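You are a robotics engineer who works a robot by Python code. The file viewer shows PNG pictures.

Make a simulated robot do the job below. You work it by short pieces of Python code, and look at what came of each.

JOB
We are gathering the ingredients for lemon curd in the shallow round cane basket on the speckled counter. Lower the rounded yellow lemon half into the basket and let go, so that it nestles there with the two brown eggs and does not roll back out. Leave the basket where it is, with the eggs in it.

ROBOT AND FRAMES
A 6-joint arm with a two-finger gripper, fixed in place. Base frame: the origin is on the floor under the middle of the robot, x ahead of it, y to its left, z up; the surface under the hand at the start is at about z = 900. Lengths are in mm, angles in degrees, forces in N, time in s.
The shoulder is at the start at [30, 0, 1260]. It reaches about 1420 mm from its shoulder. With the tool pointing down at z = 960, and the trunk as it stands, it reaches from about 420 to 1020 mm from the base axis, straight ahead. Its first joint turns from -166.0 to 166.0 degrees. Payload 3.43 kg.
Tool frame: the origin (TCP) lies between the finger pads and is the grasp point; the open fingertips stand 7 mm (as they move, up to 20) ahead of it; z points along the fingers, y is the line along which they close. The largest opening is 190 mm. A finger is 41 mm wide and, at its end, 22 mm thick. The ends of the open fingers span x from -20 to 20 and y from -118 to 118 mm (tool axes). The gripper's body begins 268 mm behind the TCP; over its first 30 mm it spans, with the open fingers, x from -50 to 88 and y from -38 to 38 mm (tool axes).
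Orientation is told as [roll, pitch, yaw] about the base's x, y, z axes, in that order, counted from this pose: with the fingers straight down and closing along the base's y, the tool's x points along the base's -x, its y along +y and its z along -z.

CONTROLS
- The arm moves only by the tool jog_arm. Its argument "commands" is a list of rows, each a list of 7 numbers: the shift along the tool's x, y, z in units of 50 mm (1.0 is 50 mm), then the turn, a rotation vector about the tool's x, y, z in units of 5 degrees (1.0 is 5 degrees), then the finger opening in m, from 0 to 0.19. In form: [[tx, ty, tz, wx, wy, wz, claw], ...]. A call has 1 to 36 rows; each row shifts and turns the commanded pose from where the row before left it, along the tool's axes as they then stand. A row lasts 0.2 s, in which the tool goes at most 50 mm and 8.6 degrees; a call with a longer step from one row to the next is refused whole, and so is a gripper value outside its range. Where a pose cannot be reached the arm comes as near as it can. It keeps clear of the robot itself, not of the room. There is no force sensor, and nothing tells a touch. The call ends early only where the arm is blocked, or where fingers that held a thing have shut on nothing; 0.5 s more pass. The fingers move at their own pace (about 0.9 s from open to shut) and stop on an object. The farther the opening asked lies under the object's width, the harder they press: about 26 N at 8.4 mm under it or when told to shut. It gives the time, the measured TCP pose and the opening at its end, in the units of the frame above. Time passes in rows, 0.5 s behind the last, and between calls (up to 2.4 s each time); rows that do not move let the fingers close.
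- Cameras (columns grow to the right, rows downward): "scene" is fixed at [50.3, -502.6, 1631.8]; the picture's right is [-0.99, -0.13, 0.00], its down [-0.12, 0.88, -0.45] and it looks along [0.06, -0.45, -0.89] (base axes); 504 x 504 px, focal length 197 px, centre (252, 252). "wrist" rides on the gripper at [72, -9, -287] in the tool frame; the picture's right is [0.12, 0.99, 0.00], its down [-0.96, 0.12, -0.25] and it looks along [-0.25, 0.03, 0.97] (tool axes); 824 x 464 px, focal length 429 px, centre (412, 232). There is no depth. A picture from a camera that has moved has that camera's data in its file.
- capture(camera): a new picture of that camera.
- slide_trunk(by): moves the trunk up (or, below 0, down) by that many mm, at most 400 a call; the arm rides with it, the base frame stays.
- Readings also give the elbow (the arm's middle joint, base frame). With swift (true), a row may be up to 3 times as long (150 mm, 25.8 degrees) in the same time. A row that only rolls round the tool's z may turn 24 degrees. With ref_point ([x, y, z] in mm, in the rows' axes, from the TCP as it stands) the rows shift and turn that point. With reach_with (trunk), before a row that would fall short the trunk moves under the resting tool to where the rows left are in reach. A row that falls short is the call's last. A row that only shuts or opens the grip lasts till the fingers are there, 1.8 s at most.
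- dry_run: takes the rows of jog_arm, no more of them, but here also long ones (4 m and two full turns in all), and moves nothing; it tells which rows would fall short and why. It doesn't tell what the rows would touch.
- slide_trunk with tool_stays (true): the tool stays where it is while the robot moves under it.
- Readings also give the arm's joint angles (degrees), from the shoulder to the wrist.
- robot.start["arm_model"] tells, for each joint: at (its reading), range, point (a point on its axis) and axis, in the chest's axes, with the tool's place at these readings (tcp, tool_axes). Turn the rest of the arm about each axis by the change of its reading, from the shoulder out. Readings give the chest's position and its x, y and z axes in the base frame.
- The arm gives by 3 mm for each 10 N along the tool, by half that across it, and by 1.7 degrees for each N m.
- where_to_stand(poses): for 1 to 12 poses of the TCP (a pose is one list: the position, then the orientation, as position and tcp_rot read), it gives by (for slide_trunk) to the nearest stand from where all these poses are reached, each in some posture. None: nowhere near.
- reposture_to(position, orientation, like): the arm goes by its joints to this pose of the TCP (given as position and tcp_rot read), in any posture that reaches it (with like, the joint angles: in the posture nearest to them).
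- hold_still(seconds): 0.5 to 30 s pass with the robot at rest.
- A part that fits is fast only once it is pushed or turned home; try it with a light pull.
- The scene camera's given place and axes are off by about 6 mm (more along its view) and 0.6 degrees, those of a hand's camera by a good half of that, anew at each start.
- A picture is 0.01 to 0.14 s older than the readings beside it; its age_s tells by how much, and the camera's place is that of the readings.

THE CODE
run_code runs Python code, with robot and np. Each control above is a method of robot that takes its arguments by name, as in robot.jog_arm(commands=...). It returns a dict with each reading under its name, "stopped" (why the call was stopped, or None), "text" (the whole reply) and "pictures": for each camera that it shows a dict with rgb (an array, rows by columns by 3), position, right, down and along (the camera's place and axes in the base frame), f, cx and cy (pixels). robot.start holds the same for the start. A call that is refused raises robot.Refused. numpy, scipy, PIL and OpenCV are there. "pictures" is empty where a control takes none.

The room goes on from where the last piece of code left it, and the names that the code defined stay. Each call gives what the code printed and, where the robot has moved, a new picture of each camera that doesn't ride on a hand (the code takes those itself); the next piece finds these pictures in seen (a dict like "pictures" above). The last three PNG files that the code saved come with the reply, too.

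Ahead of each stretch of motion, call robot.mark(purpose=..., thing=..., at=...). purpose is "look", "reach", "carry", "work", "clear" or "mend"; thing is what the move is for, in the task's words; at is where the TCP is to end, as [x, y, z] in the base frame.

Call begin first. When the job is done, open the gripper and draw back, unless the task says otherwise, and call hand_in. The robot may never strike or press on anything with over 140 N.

Request:
begin()

```text
The code runs in /workdir/runs/start0.
time_s: 0.0
position: [305.2, -670.1, 1196.3]
tcp_rot: [0.0, 0.1, 0.0]
finger_gap: 190.0
joint angles: [67.6, 28.5, 0.0, 84.5, 0.0, 67.0, -67.6]
elbow: [148.0, -288.1, 1739.1]
trunk travel left (down, up): [-237.0, 203.0]
chest position: [-0.2, -0.3, 1258.6]
chest axes: [[1.0, -0.0001, -0.0004], [0.0001, 1.0, 0.0001], [0.0004, -0.0001, 1.0]]
at 0 s; pictures: scene
```

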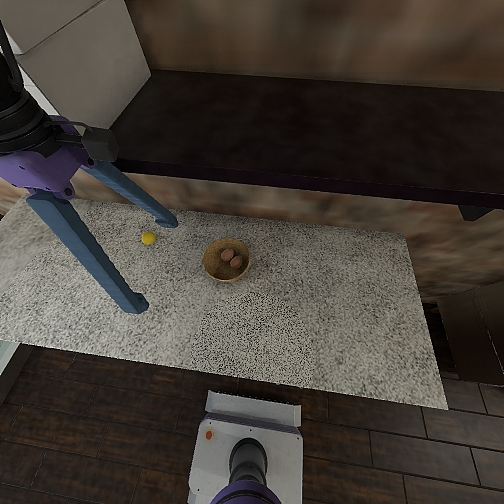

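```python
from PIL import Image
import json
print({k:v for k,v in robot.start.items() if k not in('pictures','text')})
s=robot.capture(camera='scene'); w=robot.capture(camera='wrist')
S=s['pictures']['scene']; W=w['pictures']['wrist']
for P in (S,W): print({k:v for k,v in P.items() if k!='rgb'})
Image.fromarray(S['rgb']).resize((1260,1260),Image.LANCZOS).save('s.png')
Image.fromarray(S['rgb'][200:310,120:280]).resize((1280,880),Image.BICUBIC).save('sz.png')
Image.fromarray(W['rgb']).resize((1648,928),Image.LANCZOS).save('w.png')
```

```text
{'stopped': None, 'time_s': 0.0, 'position': [305.2, -670.1, 1196.3], 'tcp_rot': [0.0, 0.1, 0.0], 'finger_gap': 190.0, 'joint angles': [67.6, 28.5, 0.0, 84.5, 0.0, 67.0, -67.6], 'elbow': [148.0, -288.1, 1739.1], 'trunk travel left (down, up)': [-237.0, 203.0], 'chest position': [-0.2, -0.3, 1258.6], 'chest axes': [[1.0, -0.0001, -0.0004], [0.0001, 1.0, 0.0001], [0.0004, -0.0001, 1.0]], 'arm_model': {'at': [67.64, 28.48, 0.0, 84.5, 0.0, 67.02, -67.63], 'range': [[-164.0, 164.0], [-84.0, 118.0], [0.0, 0.0], [2.0, 147.0], [-164.0, 164.0], [-115.0, 115.0], [-172.0, 172.0]], 'point': [[29.6, 0.1, -176.5], [29.5, 0.1, 1.5], [60.5, -75.3, 151.8], [147.8, -287.8, 481.2], [202.7, -421.2, 468.9], [305.2, -670.1, 354.8], [305.2, -670.1, 284.8]], 'axis': [[0.0004, -0.0001, -1.0], [0.9248, 0.3805, 0.0003], [0.0, 0.0, 0.0], [0.9248, 0.3805, 0.0003], [0.3505, -0.8514, -0.3902], [0.9248, 0.3805, 0.0003], [0.0003, -0.0001, -1.0]], 'slides': [False, False, False, False, False, False, False], 'tcp': [305.3, -670.2, -60.2], 'tool_axes': [[-1.0, 0.0, -0.0003], [0.0, 1.0, -0.0001], [0.0003, -0.0001, -1.0]]}}
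{'position': array([  50.3, -502.6, 1631.8]), 'right': array([-0.9911, -0.1329,  0.    ]), 'down': array([-0.1184,  0.8832, -0.4539]), 'along': array([ 0.0603, -0.4498, -0.8911]), 'f': 197.0, 'cx': 252.0, 'cy': 252.0, 'age_s': 0.056}
{'position': array([ 233.7, -680.2, 1483.5]), 'right': array([-0.1195,  0.9928,  0.0011]), 'down': array([0.9623, 0.1156, 0.2462]), 'along': array([ 0.2442,  0.0305, -0.9692]), 'f': 429.2, 'cx': 412.0, 'cy': 232.0, 'age_s': 0.031}
at 0 s; pictures: s.png, sz.png, w.png
```

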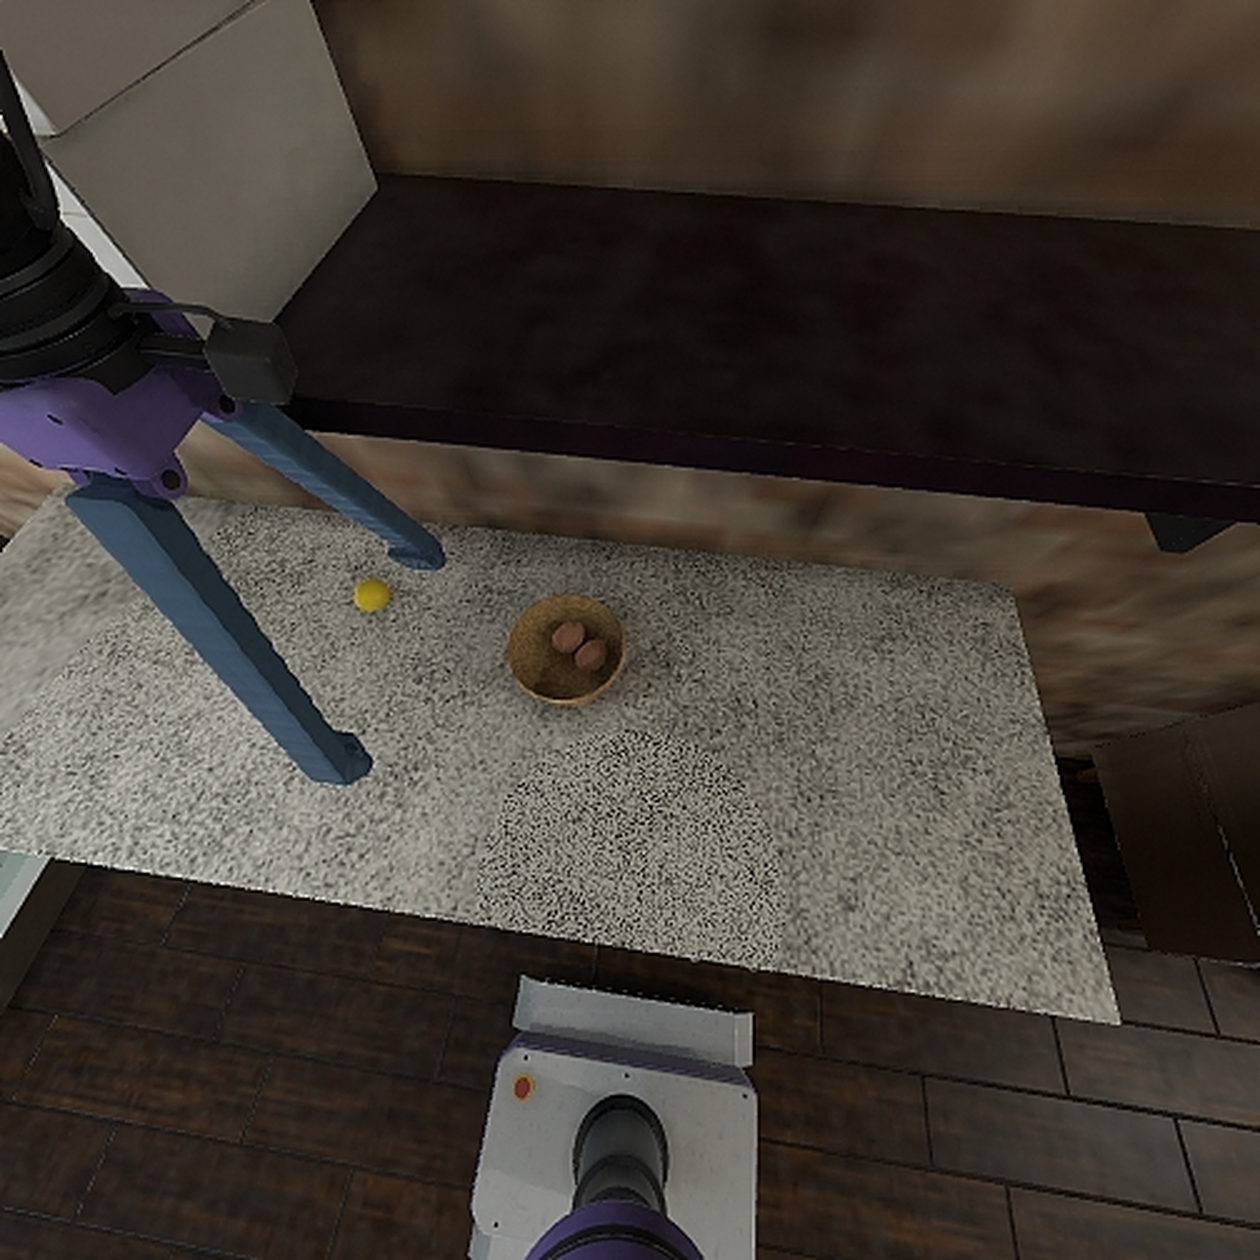

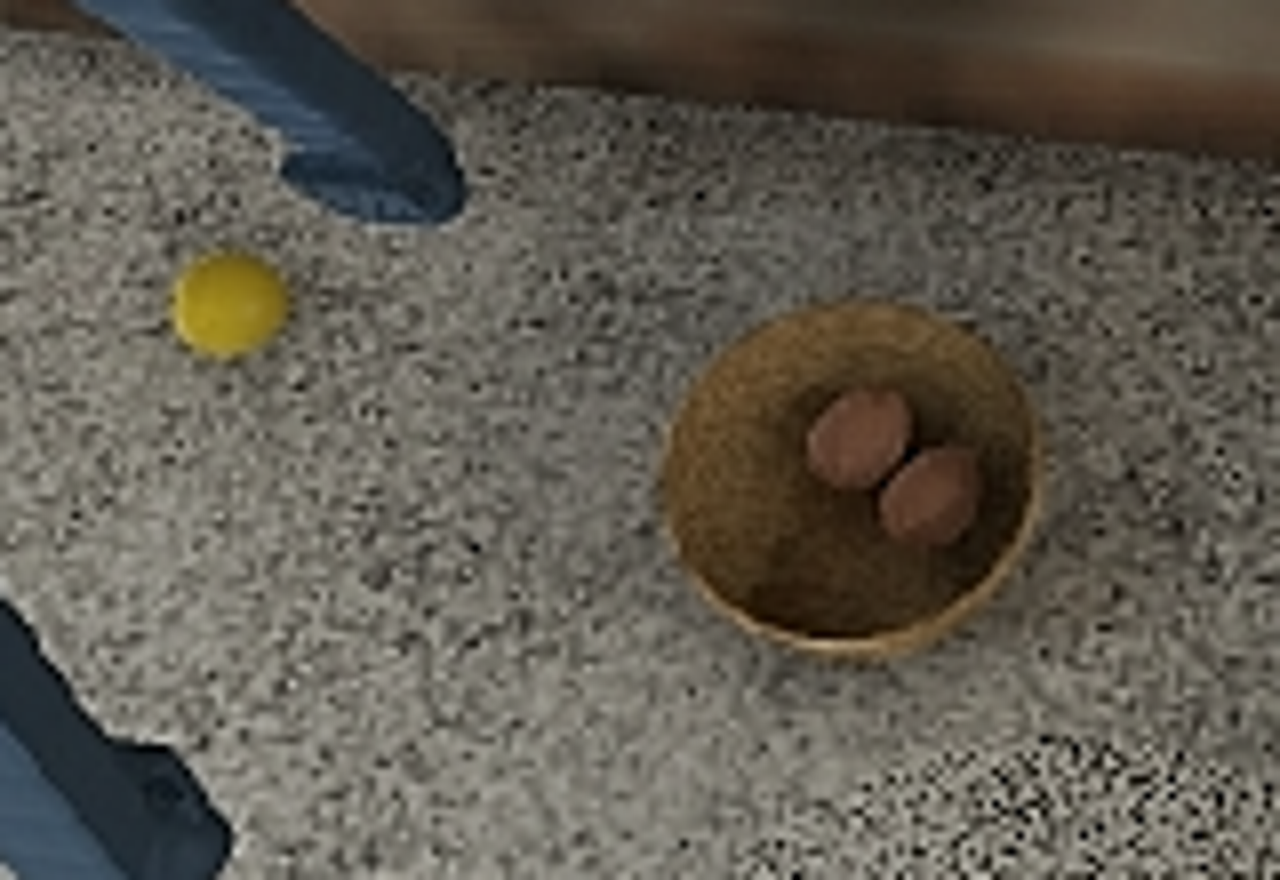

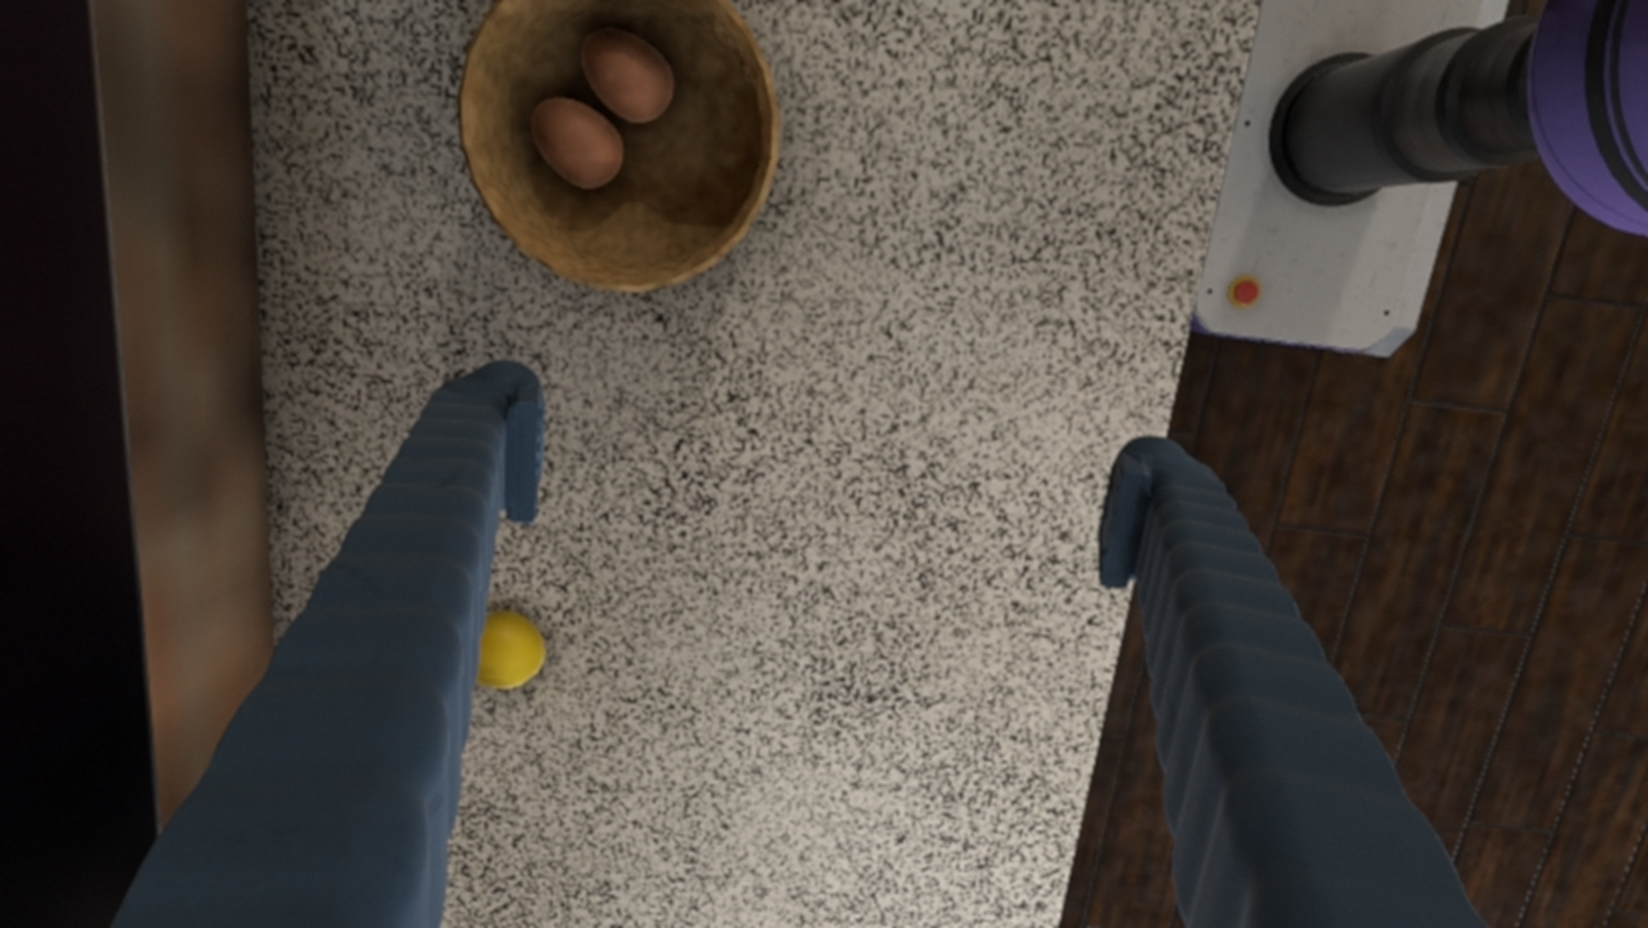

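```python
import cv2
def ray(P,u,v):
    d=np.array(P['along'])+(u-P['cx'])/P['f']*np.array(P['right'])+(v-P['cy'])/P['f']*np.array(P['down'])
    return np.array(P['position'],float),d/np.linalg.norm(d)
def onz(P,u,v,z):
    o,d=ray(P,u,v); return o+d*(z-o[2])/d[2]
def tri(*obs):
    A=np.zeros((3,3));b=np.zeros(3);rs=[]
    for P,u,v in obs:
        o,d=ray(P,u,v);M=np.eye(3)-np.outer(d,d);A+=M;b+=M@o;rs.append((o,M))
    x=np.linalg.solve(A,b)
    return x.round(1),[round(float(np.linalg.norm(M@(x-o))),1) for o,M in rs]
def proj(P,X):
    d=np.array(X,float)-P['position'];z=d@P['along']
    return np.stack([P['cx']+P['f']*(d@P['right'])/z,P['cy']+P['f']*(d@P['down'])/z],-1)
np.set_printoptions(suppress=True,precision=2)
print('lemon',tri((S,120+231/8,200+305/8),(W,506/2,650/2)))
print('egg1',tri((S,120+860/8,200+438/8),(W,578/2,142/2)))
print('egg2',tri((S,120+931/8,200+495/8),(W,628/2,75/2)))
# edge lines
def plane(P,a,b):
    o,d1=ray(P,*a);_,d2=ray(P,*b);n=np.cross(d1,d2);n/=np.linalg.norm(n);return n,n@o
def line(p1,p2,xs=(0,300,600)):
    for x in xs:
        A=np.array([p1[0],p2[0],[1,0,0]]);print('  ',np.linalg.solve(A,[p1[1],p2[1],x]))
print('counter front');line(plane(S,(50/2.5,857/2.5),(1120/2.5,1023/2.5)),plane(W,(1261/2,0),(1060/2,927/2)))
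print('counter back');line(plane(S,(190/2.5,497/2.5),(1013/2.5,584/2.5)),plane(W,(248/2,0),(273/2,640/2)))
print('shelf front low');line(plane(S,(300/2.5,430/2.5),(1260/2.5,522/2.5)),plane(W,(91/2,0),(160/2,840/2)))
Image.fromarray(W['rgb'][280:370,205:305]).resize((1000,900),Image.BICUBIC).save('wz.png')
g=(255*(W['rgb']/255.)**0.45).astype(np.uint8)
Image.fromarray(g).resize((1648,928),Image.LANCZOS).save('w.png')
g=(255*(S['rgb']/255.)**0.5).astype(np.uint8)
Image.fromarray(g).resize((1260,1260),Image.LANCZOS).save('s.png')
```

```text
lemon (array([ 548.7, -878.1,  902.8]), [0.1, 0.1])
egg1 (array([ 191.7, -833.7,  929.7]), [1.9, 1.9])
egg2 (array([ 151. , -805.1,  934.9]), [1.4, 1.4])
counter front
   [   0.   -429.2   898.55]
   [ 300.   -428.66  901.89]
   [ 600.   -428.12  905.22]
counter back
   [    0.   -1053.26   893.78]
   [  300.   -1062.78   879.52]
   [  600.   -1072.3    865.25]
shelf front low
   [   0.   -772.77 1367.64]
   [ 300.   -775.69 1363.67]
   [ 600.  -778.6 1359.7]
at 0 s; pictures: wz.png, w.png, s.png
```

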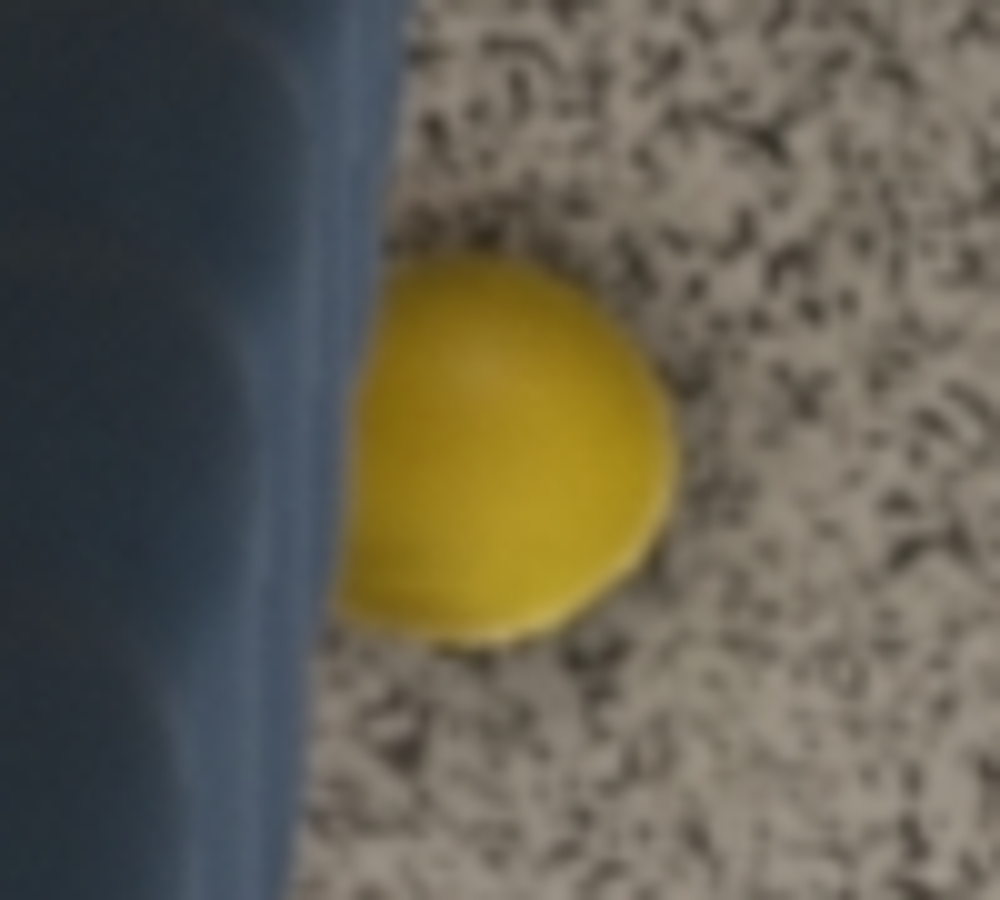

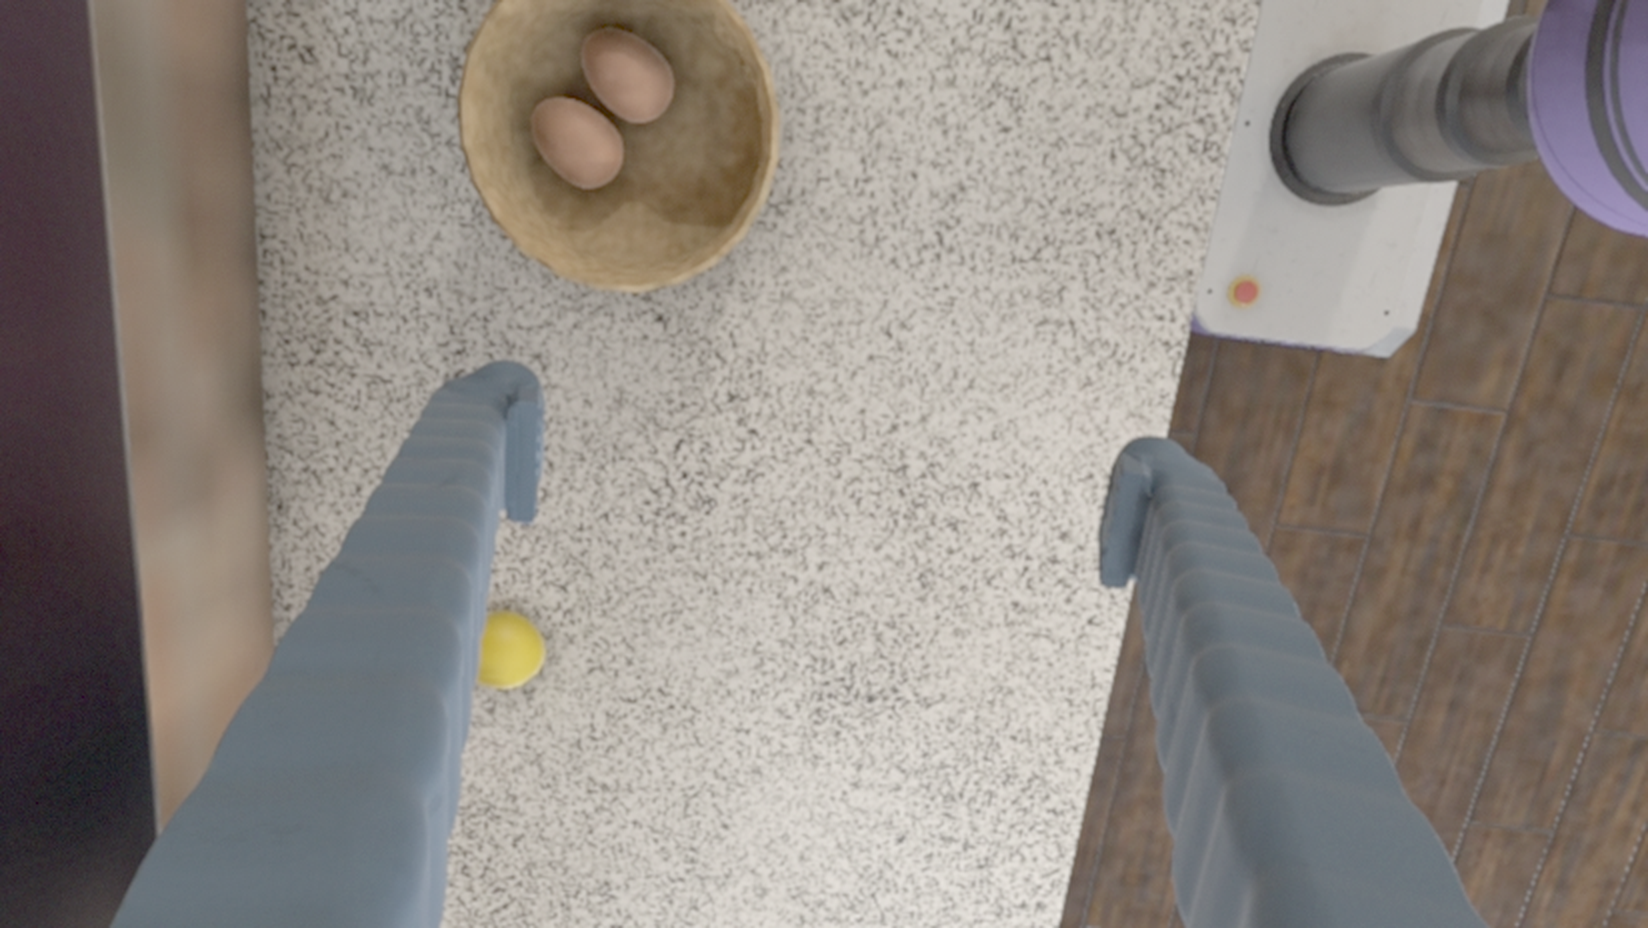

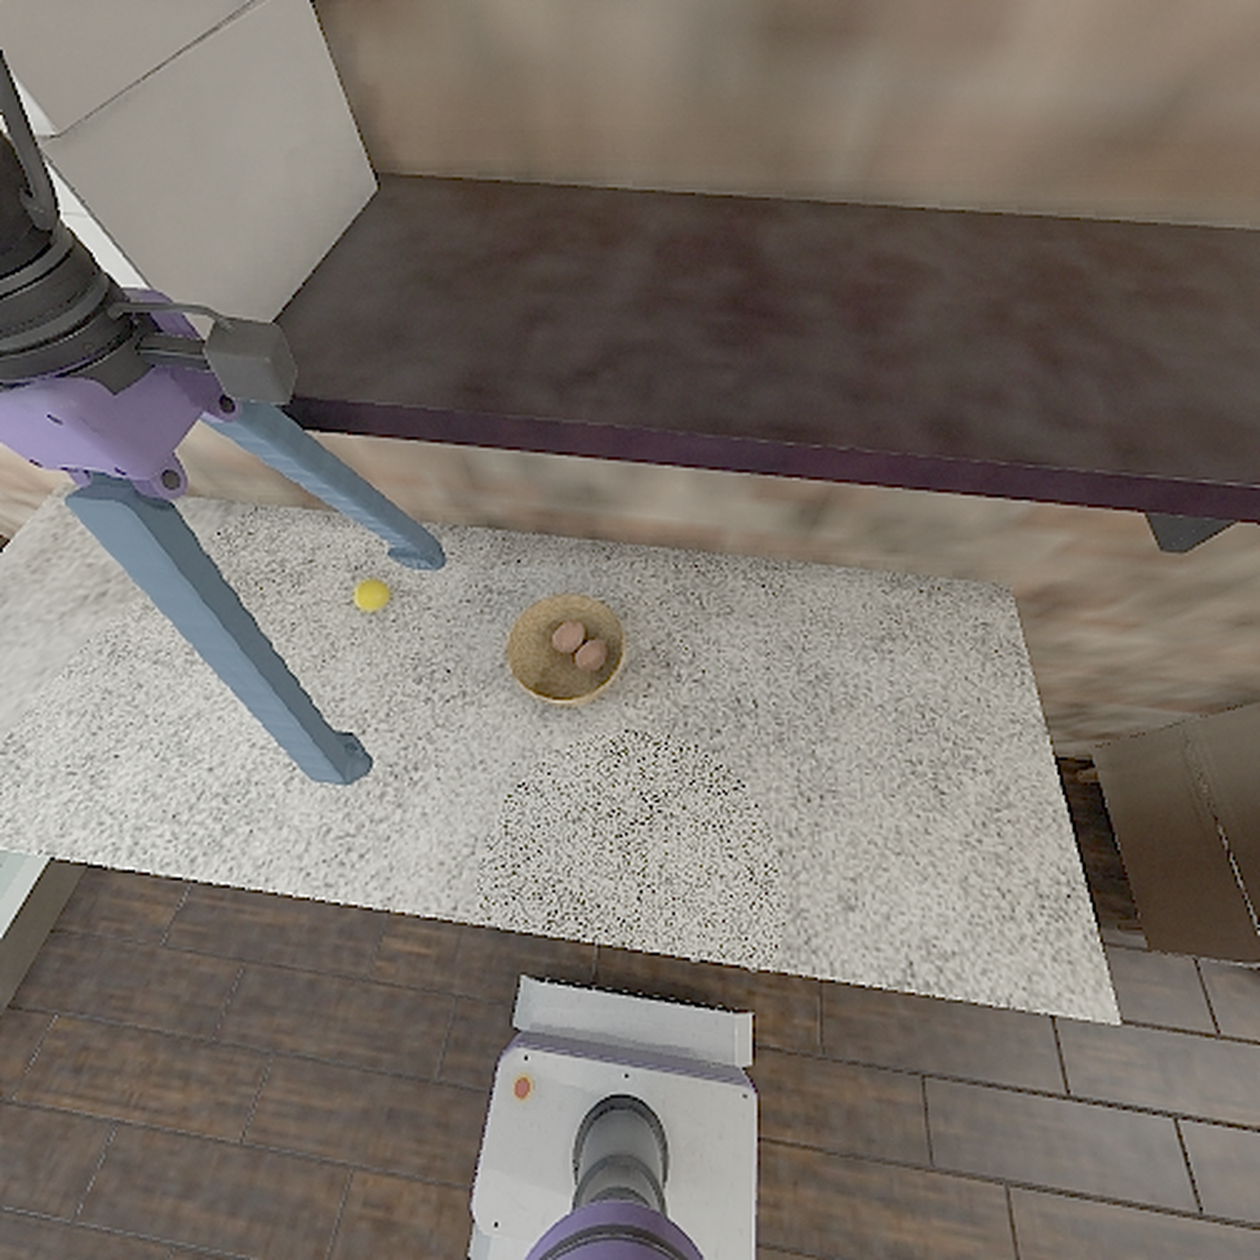

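```python
from scipy.optimize import least_squares
from scipy.spatial.transform import Rotation as Rot, Slerp
rimW=np.array([(497,0),(470,48),(460,105),(468,165),(495,222),(540,262),(590,286),(640,292),(690,278),(735,246),(768,195),(780,135),(773,75),(750,22)])/2
rimS=np.array([(662,485),(680,405),(740,338),(810,305),(870,298),(945,316),(1010,372),(1044,450),(1035,535),(990,605),(925,650),(850,662),(770,642),(705,595),(672,540)])/8+[120,200]
def res(p):
    r=[]
    for P,pts,wt in((W,rimW,1),(S,rimS,.5)):
        for u,v in pts:
            X=onz(P,u,v,p[2]); r.append(wt*(np.hypot(X[0]-p[0],X[1]-p[1])-p[3]))
    return r
f=least_squares(res,[190,-800,960,95]);print('rim',f.x,np.round(f.fun,1))
def ony(P,u,v,y):
    o,d=ray(P,u,v); return o+d*(y-o[1])/d[1]
def onx(P,u,v,x):
    o,d=ray(P,u,v); return o+d*(x-o[0])/d[0]
print('back edge',onz(S,190/2.5,497/2.5,900),onz(S,1013/2.5,584/2.5,900),onz(W,124,0,900),onz(W,136.5,320,900))
for wy in(-1030,-1050):
    c=ony(S,379/2.5,178/2.5,wy);print('shelf back corner',c, ony(S,1260/2.5,230/2.5,wy))
    print(' shelf front top',onz(S,300/2.5,398/2.5,c[2]),onz(S,1260/2.5,485/2.5,c[2]))
    for px in[(379,187),(311,0),(275,320),(47,140),(140,285),(55,135),(262,0)]:
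        print('  cab',px,onx(S,px[0]/2.5,px[1]/2.5,c[0]))
Image.fromarray(g[0:200,0:200]).resize((1200,1200),Image.BICUBIC).save('s.png')
Image.fromarray(g[180:330,90:210]).resize((960,1200),Image.BICUBIC).save('sz.png')
gw=(255*(W['rgb']/255.)**0.6).astype(np.uint8)
Image.fromarray(np.hstack([gw[165:305,190:290],gw[195:335,535:635]])).resize((1400,980),Image.BICUBIC).save('wz.png')
```

```text
rim [ 183.04 -801.5   964.42   91.18] [ 1.   0.5 -0.1  0.   0.9 -0.7 -0.3  0.2 -0.7 -1.  -1.  -1.2 -0.3  1.1
  0.3  1.   0.7  0.5  0.1 -0.9 -2.8 -2.3 -0.9  0.9  2.5  2.2  1.   0.4
  0.2]
back edge [  981.3  -1044.96   900.  ] [ -552.75 -1050.69   900.  ] [  130.13 -1049.53   900.  ] [  562.57 -1050.24   900.  ]
shelf back corner [  348.38 -1030.    1421.96] [ -388.04 -1030.    1425.73]
 shelf front top [ 292.02 -743.27 1421.96] [-274.56 -746.34 1421.96]
  cab (379, 187) [  348.38 -1024.54  1417.6 ]
  cab (311, 0) [  348.38 -1024.07  1523.39]
  cab (275, 320) [ 348.38 -821.99 1419.3 ]
  cab (47, 140) [ 348.38 -760.95 1534.85]
  cab (140, 285) [ 348.38 -749.73 1480.52]
  cab (55, 135) [ 348.38 -766.31 1534.8 ]
  cab (262, 0) [ 348.38 -965.94 1534.62]
shelf back corner [  359.69 -1050.    1414.  ] [ -404.67 -1050.    1417.92]
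 shelf front top [ 301.18 -752.4  1414.  ] [-286.88 -755.58 1414.  ]
  cab (379, 187) [  359.69 -1044.33  1409.48]
  cab (311, 0) [  359.69 -1043.85  1519.28]
  cab (275, 320) [ 359.69 -834.1  1411.24]
  cab (47, 140) [ 359.69 -770.75 1531.17]
  cab (140, 285) [ 359.69 -759.1  1474.78]
  cab (55, 135) [ 359.69 -776.31 1531.12]
  cab (262, 0) [ 359.69 -983.51 1530.93]
at 0 s; pictures: s.png, sz.png, wz.png
```

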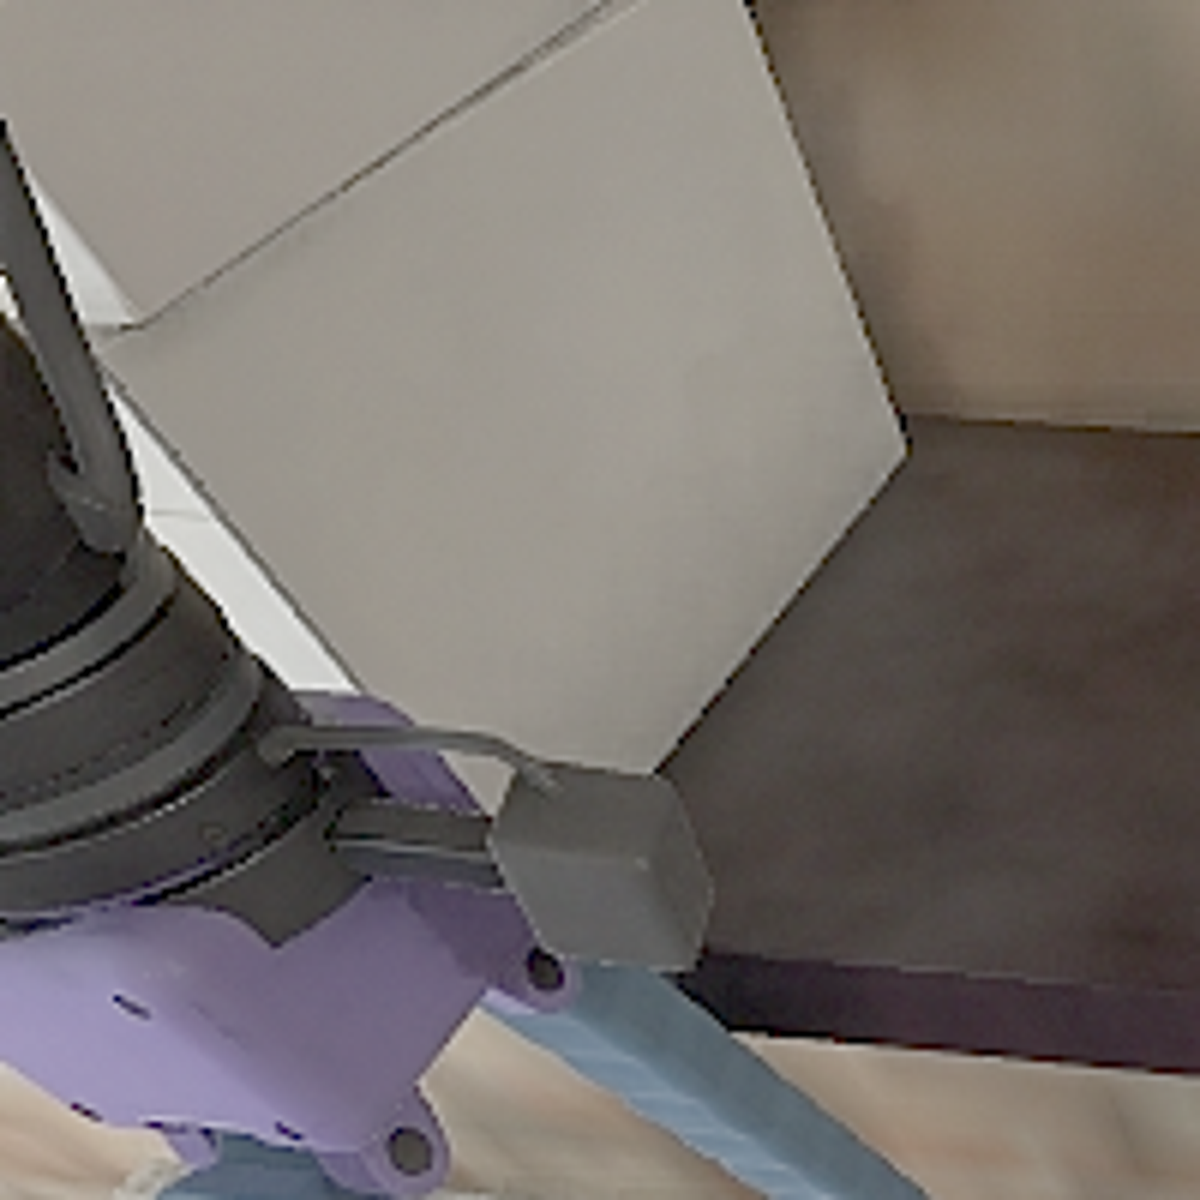

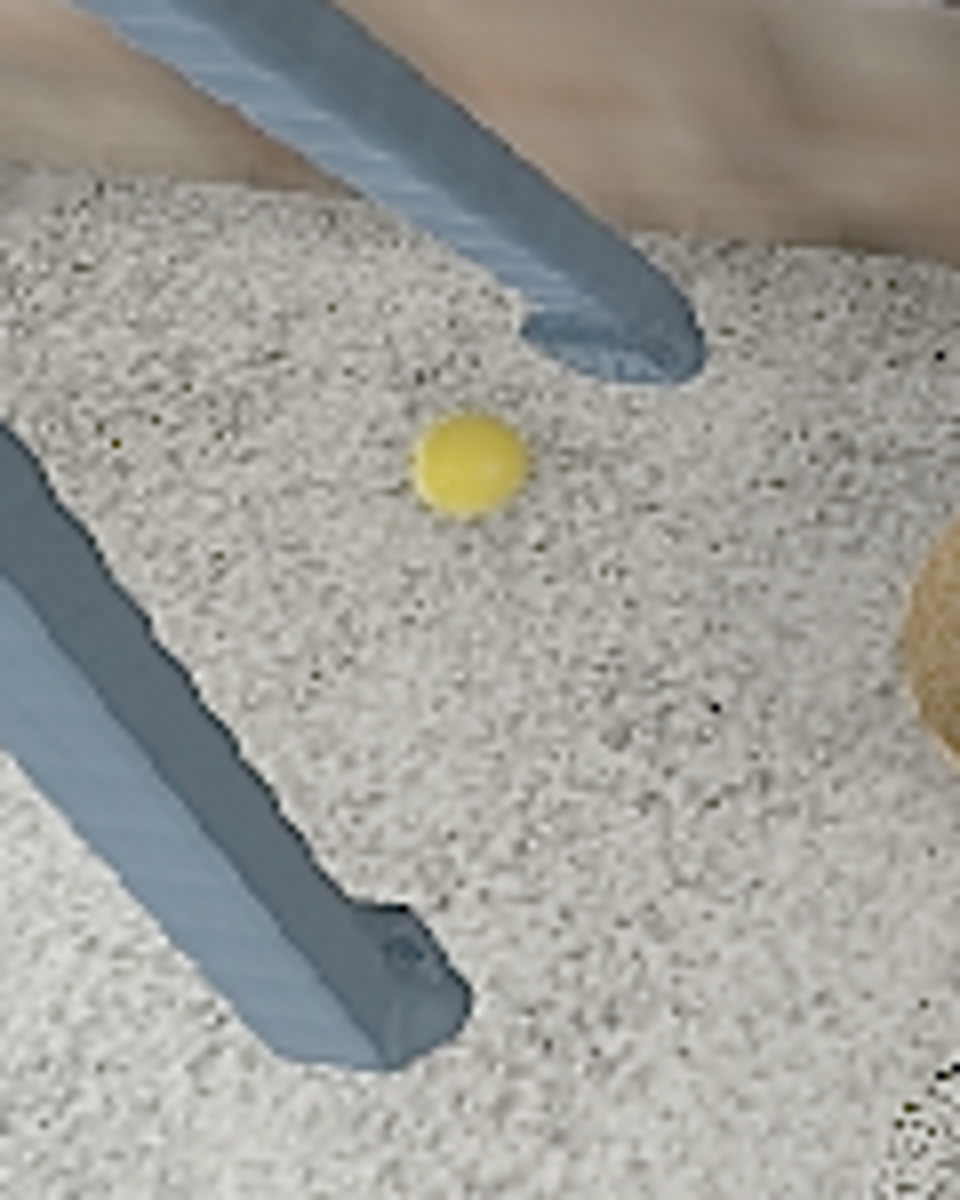

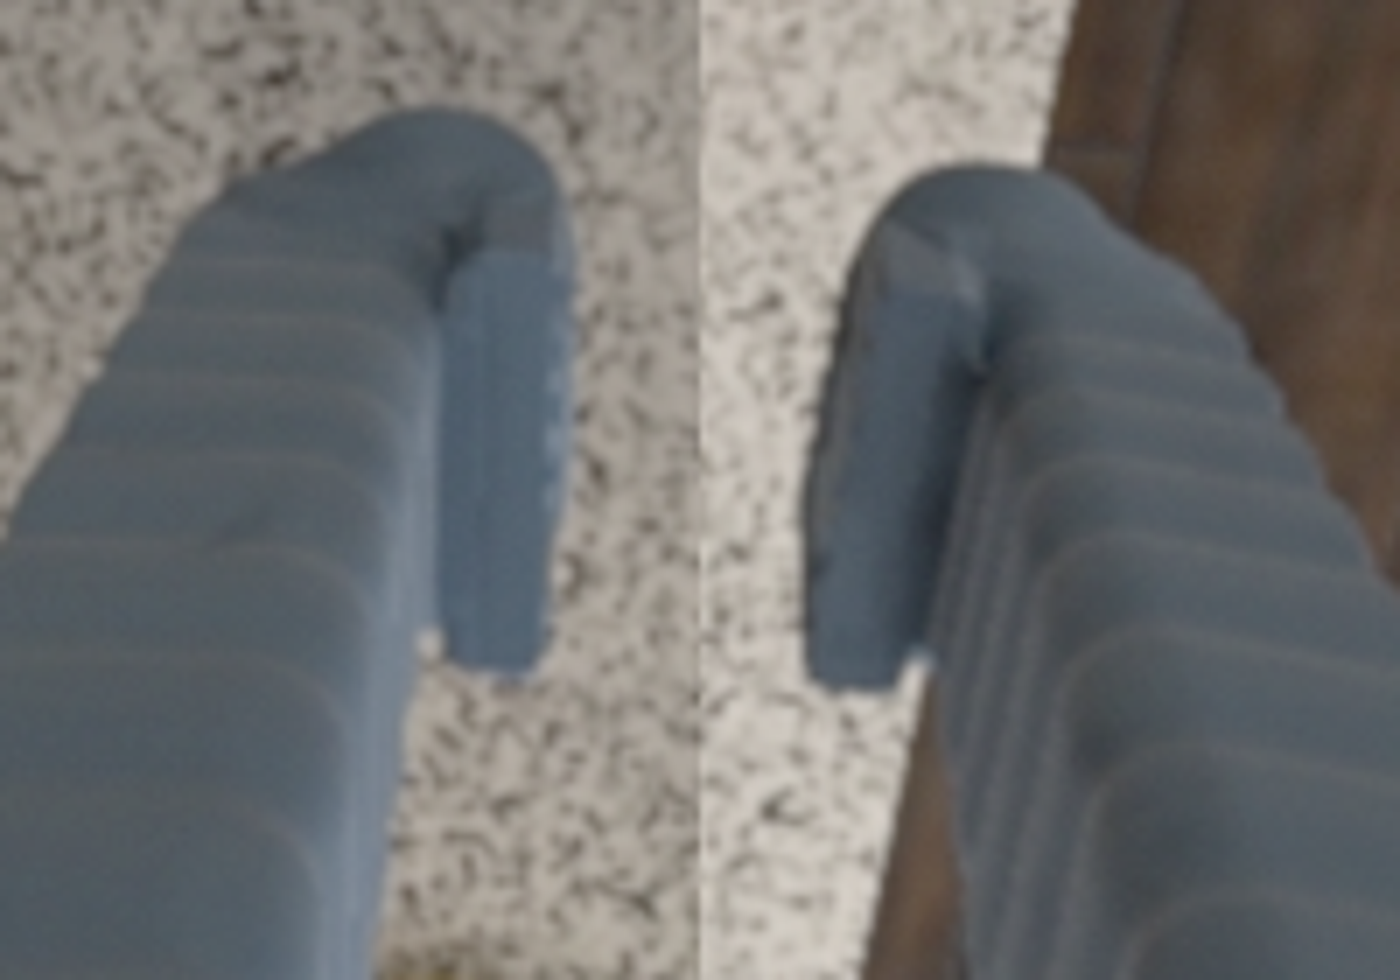

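```python
R0=Rot.from_matrix(np.diag([-1.,1,-1]))
def ori(rpy): return Rot.from_euler('xyz',rpy,degrees=True)*R0
def rows_from(p0,Ra,poses):
    rows=[];p=np.array(p0,float);R=Ra
    for q,Q,g in poses:
        t=R.inv().apply(np.array(q)-p)/50; w=(R.inv()*Q).as_rotvec(degrees=True)/5
        rows.append([*map(float,t),*map(float,w),float(g)/1000]);p=np.array(q,float);R=Q
    return rows
def ease(n):
    t=np.arange(1,n+1)/n
    return 0.35*t+0.65*(3*t*t-2*t**3)
def spheres(p,R,g):
    L=[([0,0,-415],65),([0,0,-345],55),([0,0,-290],52),([72,-9,-290],28)]
    for s in(-1,1):
        for a in np.linspace(0,1,7): L.append(([0,s*((g/2+11)*(1-a)+28*a),-250*a],22))
    return [(p+R.apply(c),r) for c,r in L]
def clear(p,R,g):
    m=1e9
    for c,r in spheres(np.array(p),R,g):
        d1=np.hypot(max(c[1]+750,0),max(1375-c[2],c[2]-1420,0))-r
        d2=np.linalg.norm([max(350-c[0],0),max(c[1]+715,0),max(1375-c[2],0)])-r
        m=min(m,d1,d2+0)
    return round(m)
st=robot.start
p0=np.array(st['position']);Ra=ori(st['tcp_rot'])
Rg=ori([0,-30,-90]); zg=Rg.apply([0,0,1])
pre=np.array([548,-881,928])-95*zg
print(pre)
n=16;poses=[]
w0=p0-415*Ra.apply([0,0,1]);w1=pre-415*zg
for s_ in ease(n):
    R=Slerp([0,1],Rot.concatenate([Ra,Rg]))(s_)
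    wpos=w0+(w1-w0)*s_+np.array([0,45,0])*np.sin(np.pi*s_)
    p=wpos+415*R.apply([0,0,1]);g_=190+(90-190)*min(1,s_*1.6)
    poses.append((p,R,g_));print(p,wpos,round(g_),clear(p,R,g_))
print('start clear',clear(p0,Ra,190),'grasp',clear([548,-881,928],Rg,80))
rows=rows_from(p0,Ra,poses)
print(np.max(np.linalg.norm(np.array(rows)[:,:3],axis=1))*50,np.max(np.linalg.norm(np.array(rows)[:,3:6],axis=1))*5)
print(robot.dry_run(commands=rows)['text'])
```

```text
[ 548.   -833.5  1010.27]
[ 317.14 -669.76 1189.3 ] [ 312.99 -664.69 1604.25] 185 -3
[ 334.11 -669.7  1179.32] [ 323.28 -656.89 1593.98] 179 -1
[ 354.88 -670.49 1167.01] [ 336.33 -647.26 1580.95] 170 -1
[ 378.15 -672.8  1153.05] [ 351.69 -636.58 1565.62] 160 5
[ 402.63 -677.37 1138.04] [ 368.9  -625.81 1548.44] 148 18
[ 427.07 -684.84 1122.56] [ 387.48 -616.02 1529.89] 136 26
[ 450.4  -695.61 1107.06] [ 406.99 -608.19 1510.42] 123 28
[ 471.73 -709.69 1091.93] [ 426.96 -603.05 1490.49] 110 28
[ 490.47 -726.6  1077.45] [ 446.93 -600.91 1470.55] 97 28
[ 506.29 -745.44 1063.84] [ 466.44 -601.64 1451.08] 90 29
[ 519.14 -764.98 1051.27] [ 485.03 -604.66 1432.53] 90 29
[ 529.18 -783.89 1039.9 ] [ 502.23 -609.15 1415.36] 90 25
[ 536.71 -800.96 1029.9 ] [ 517.59 -614.24 1400.02] 90 24
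[ 542.12 -815.27 1021.46] [ 530.65 -619.11 1386.99] 90 25
[ 545.78 -826.23 1014.83] [ 540.94 -623.17 1376.72] 90 27
[ 548.   -833.5  1010.27] [ 548.   -626.   1369.67] 90 24
start clear -2 grasp 32
30.003281264083544 7.743491638318094
every row is in reach
at 0 s; pictures: scene
```

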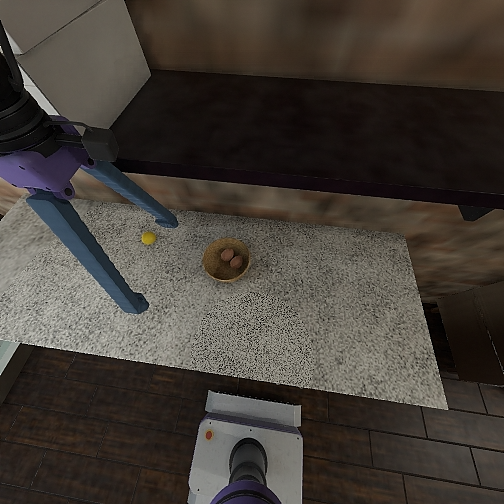

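```python
poses=[]
for s_ in ease(n):
    R=Slerp([0,1],Rot.concatenate([Ra,Rg]))(s_)
    wpos=w0+(w1-w0)*s_+np.array([0,62,0])*np.sin(np.pi*s_**0.75)
    p=wpos+415*R.apply([0,0,1]);g_=190+(90-190)*min(1,s_*2)
    poses.append((p,R,g_))
print([clear(*q) for q in poses])
rows=rows_from(p0,Ra,poses)
d=robot.dry_run(commands=rows);print(d['text'])
assert 'every row is in reach' in d['text']
robot.mark(purpose='reach',thing='lemon half',at=[float(v) for v in pre])
r=robot.jog_arm(commands=rows);print(r['text'])
W1=robot.capture(camera='wrist')['pictures']['wrist']
print({k:v for k,v in W1.items() if k!='rgb'})
Image.fromarray(W1['rgb']).resize((1648,928),Image.LANCZOS).save('w.png')
```

```text
[5, 14, 19, 27, 38, 47, 47, 42, 37, 35, 33, 27, 25, 25, 27, 24]
every row is in reach
time_s: 4.3
position: [549.4, -833.6, 1012.1]
tcp_rot: [0.1, -30.2, -90.1]
finger_gap: 90.1
joint angles: [50.3, 47.6, 0.0, 81.9, -37.4, 32.0, 68.7]
elbow: [317.7, -347.8, 1612.0]
joints allow a turn about the tool's z of: [100.0, -240.0]
trunk travel left (down, up): [-237.0, 203.0]
chest position: [0.2, -0.3, 1258.6]
chest axes: [[1.0, -0.0001, -0.0007], [0.0001, 1.0, 0.0002], [0.0007, -0.0002, 1.0]]
{'position': array([ 540.8, -627.2, 1225.5]), 'right': array([ 0.99,  0.1 , -0.06]), 'down': array([ 0.12, -0.71,  0.7 ]), 'along': array([ 0.03, -0.7 , -0.71]), 'f': 429.2, 'cx': 412.0, 'cy': 232.0, 'age_s': 0.054}
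at 4 s; pictures: scene, w.png
```

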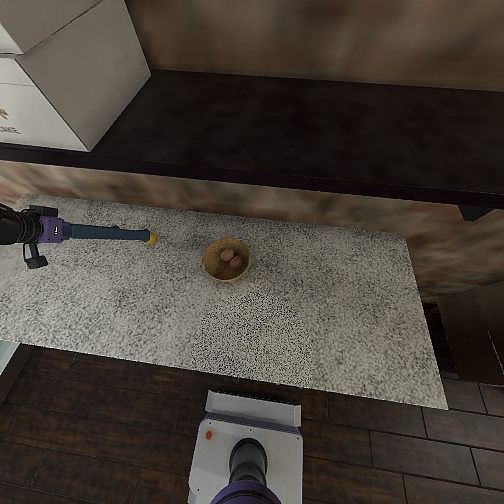

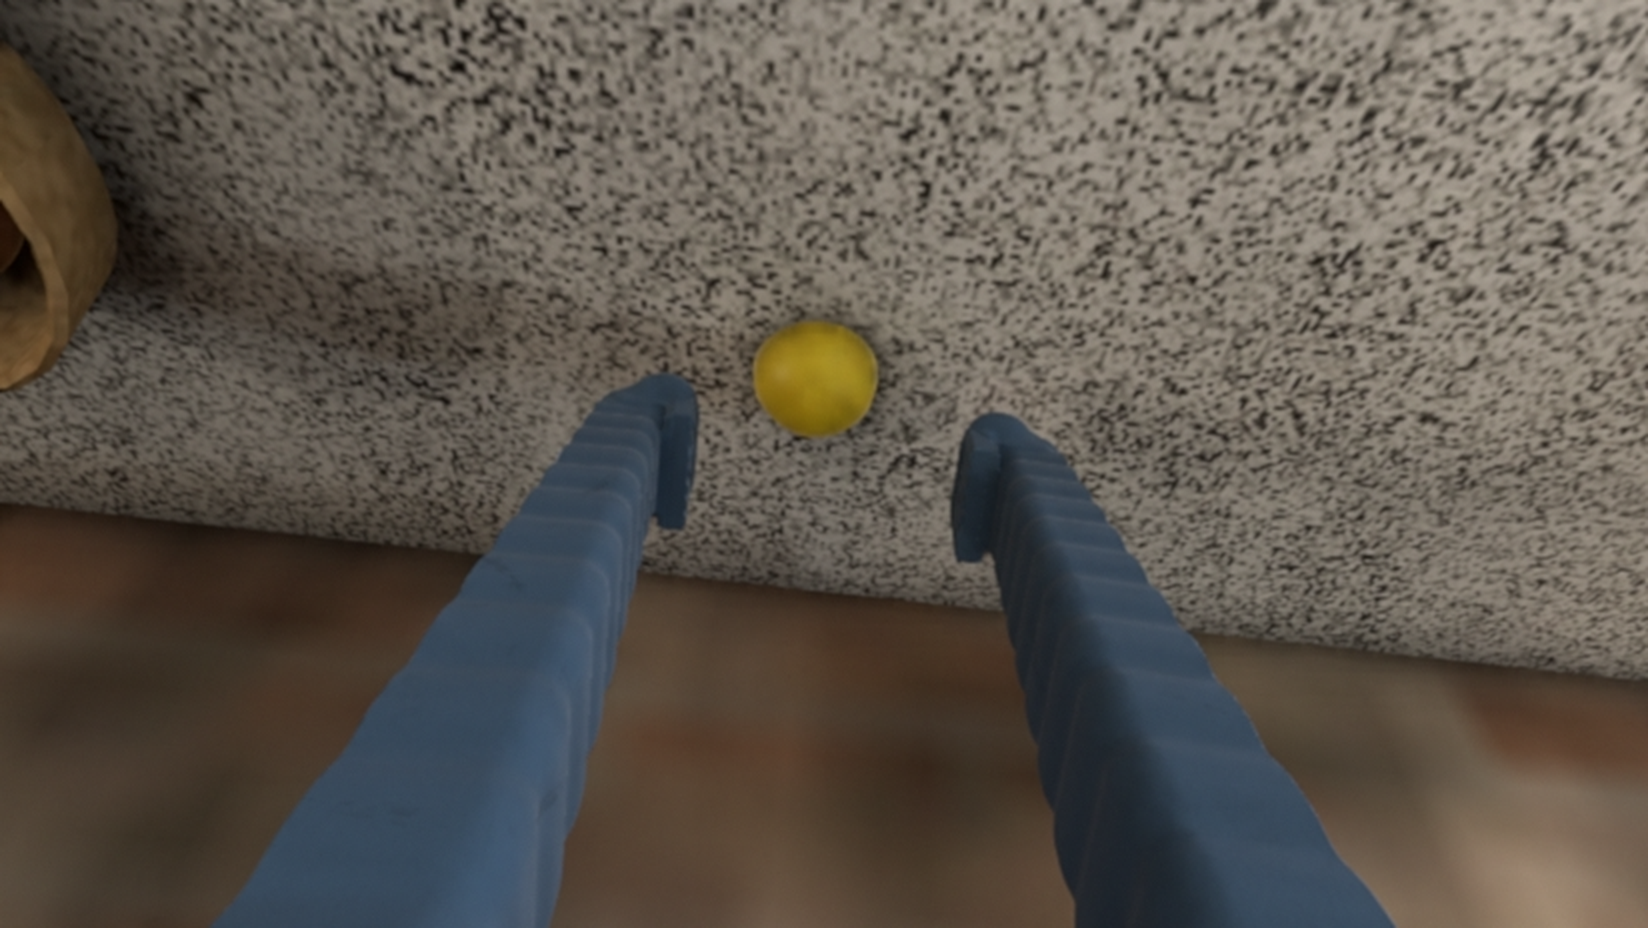

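```python
r1=r
S1=seen['scene']
def ortho(P,z,x0,x1,y0,y1,res=1.0):
    xs=np.arange(x0,x1,res);ys=np.arange(y0,y1,res);X,Y=np.meshgrid(xs,ys)
    uv=proj(P,np.stack([X,Y,np.full_like(X,z)],-1)).astype(np.float32)-0.5
    return cv2.remap(cv2.cvtColor(P['rgb'],cv2.COLOR_RGB2GRAY).astype(np.float32),uv[...,0],uv[...,1],cv2.INTER_CUBIC)
matches=[]
for cx in range(340,720,45):
    for cy in(-850,-810,-770,-740):
        a=ortho(W,900,cx-22,cx+22,cy-22,cy+22,.5);b=ortho(W1,900,cx-40,cx+40,cy-40,cy+40,.5)
        m=cv2.matchTemplate(cv2.GaussianBlur(b,(0,0),1.5),a,cv2.TM_CCOEFF_NORMED);_,mx,_,loc=cv2.minMaxLoc(m)
        if mx>.55:
            dx,dy=(loc[0]-36)*.5,(loc[1]-36)*.5
            ua=proj(W,[cx,cy,900]);ub=proj(W1,[cx+dx,cy+dy,900]);matches.append((ua,ub))
            print(cx,cy,round(mx,2),dx,dy,tri((W,*ua),(W1,*ub)))
Image.fromarray(W1['rgb'][145:295,300:520]).resize((1540,1050),Image.BICUBIC).save('wz.png')
Image.fromarray(S1['rgb'][195:280,0:170]).resize((1530,765),Image.BICUBIC).save('sz.png')
```

```text
340 -850 0.74 -4.5 -4.0 (array([ 339.2, -848.9,  906.1]), [0.8, 0.8])
340 -810 0.98 -4.5 -3.5 (array([ 339.1, -809.3,  906. ]), [0.7, 0.7])
340 -770 0.97 -4.5 -3.0 (array([ 339.1, -769.7,  905.9]), [0.6, 0.6])
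385 -850 0.72 -4.5 -4.0 (array([ 383.6, -848.7,  906.6]), [0.7, 0.7])
385 -810 0.98 -4.0 -3.5 (array([ 383.7, -809.3,  905.9]), [0.7, 0.7])
385 -770 0.98 -4.0 -3.0 (array([ 383.7, -769.7,  905.8]), [0.7, 0.7])
430 -850 0.74 -3.5 -4.0 (array([ 428.4, -848.9,  906. ]), [0.8, 0.8])
430 -810 0.98 -3.5 -3.5 (array([ 428.3, -809.3,  905.9]), [0.7, 0.7])
430 -770 0.98 -3.5 -3.0 (array([ 428.3, -769.7,  905.7]), [0.7, 0.7])
475 -850 0.93 -3.0 -4.0 (array([ 473. , -848.9,  906. ]), [0.8, 0.8])
475 -810 0.98 -3.0 -3.5 (array([ 473. , -809.4,  905.9]), [0.8, 0.8])
475 -770 0.98 -3.5 -3.0 (array([ 472.6, -769.6,  906.3]), [0.6, 0.6])
520 -850 0.93 -3.0 -4.0 (array([ 517.2, -848.6,  906.7]), [0.7, 0.7])
520 -810 0.97 -3.0 -3.5 (array([ 517.2, -809.1,  906.5]), [0.6, 0.6])
520 -770 0.98 -3.0 -3.0 (array([ 517.2, -769.6,  906.3]), [0.6, 0.6])
565 -850 0.67 -9.5 -8.5 (array([ 554.5, -844.7,  918.9]), [0.3, 0.3])
565 -810 0.97 -2.5 -3.5 (array([ 561.7, -809.1,  906.6]), [0.7, 0.7])
565 -770 0.98 -2.5 -3.0 (array([ 561.8, -769.5,  906.4]), [0.6, 0.6])
565 -740 0.97 -2.5 -2.5 (array([ 561.8, -739.8,  906. ]), [0.5, 0.5])
610 -850 0.97 -2.0 -3.5 (array([ 606.3, -848.5,  906.4]), [0.5, 0.5])
610 -810 0.98 -2.0 -3.0 (array([ 606.4, -809. ,  906.2]), [0.5, 0.5])
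610 -770 0.98 -2.0 -3.0 (array([ 606.3, -769.5,  906.5]), [0.6, 0.6])
610 -740 0.98 -2.0 -2.5 (array([ 606.4, -739.8,  906.1]), [0.6, 0.6])
655 -850 0.98 -1.5 -3.5 (array([ 650.8, -848.5,  906.5]), [0.5, 0.5])
655 -810 0.97 -1.5 -3.0 (array([ 650.9, -809. ,  906.2]), [0.5, 0.5])
655 -770 0.97 -1.5 -2.5 (array([ 651.1, -769.4,  905.9]), [0.5, 0.5])
655 -740 0.97 -1.5 -2.5 (array([ 651. , -739.8,  906.2]), [0.6, 0.6])
700 -850 0.98 -1.0 -3.5 (array([ 695.3, -848.4,  906.6]), [0.5, 0.5])
700 -810 0.97 -1.0 -3.0 (array([ 695.4, -808.9,  906.4]), [0.5, 0.5])
700 -770 0.97 -1.5 -2.5 (array([ 694.9, -769.2,  906.8]), [0.4, 0.4])
700 -740 0.96 -1.5 -2.5 (array([ 694.6, -739.6,  907.2]), [0.5, 0.5])
at 4 s; pictures: wz.png, sz.png
```

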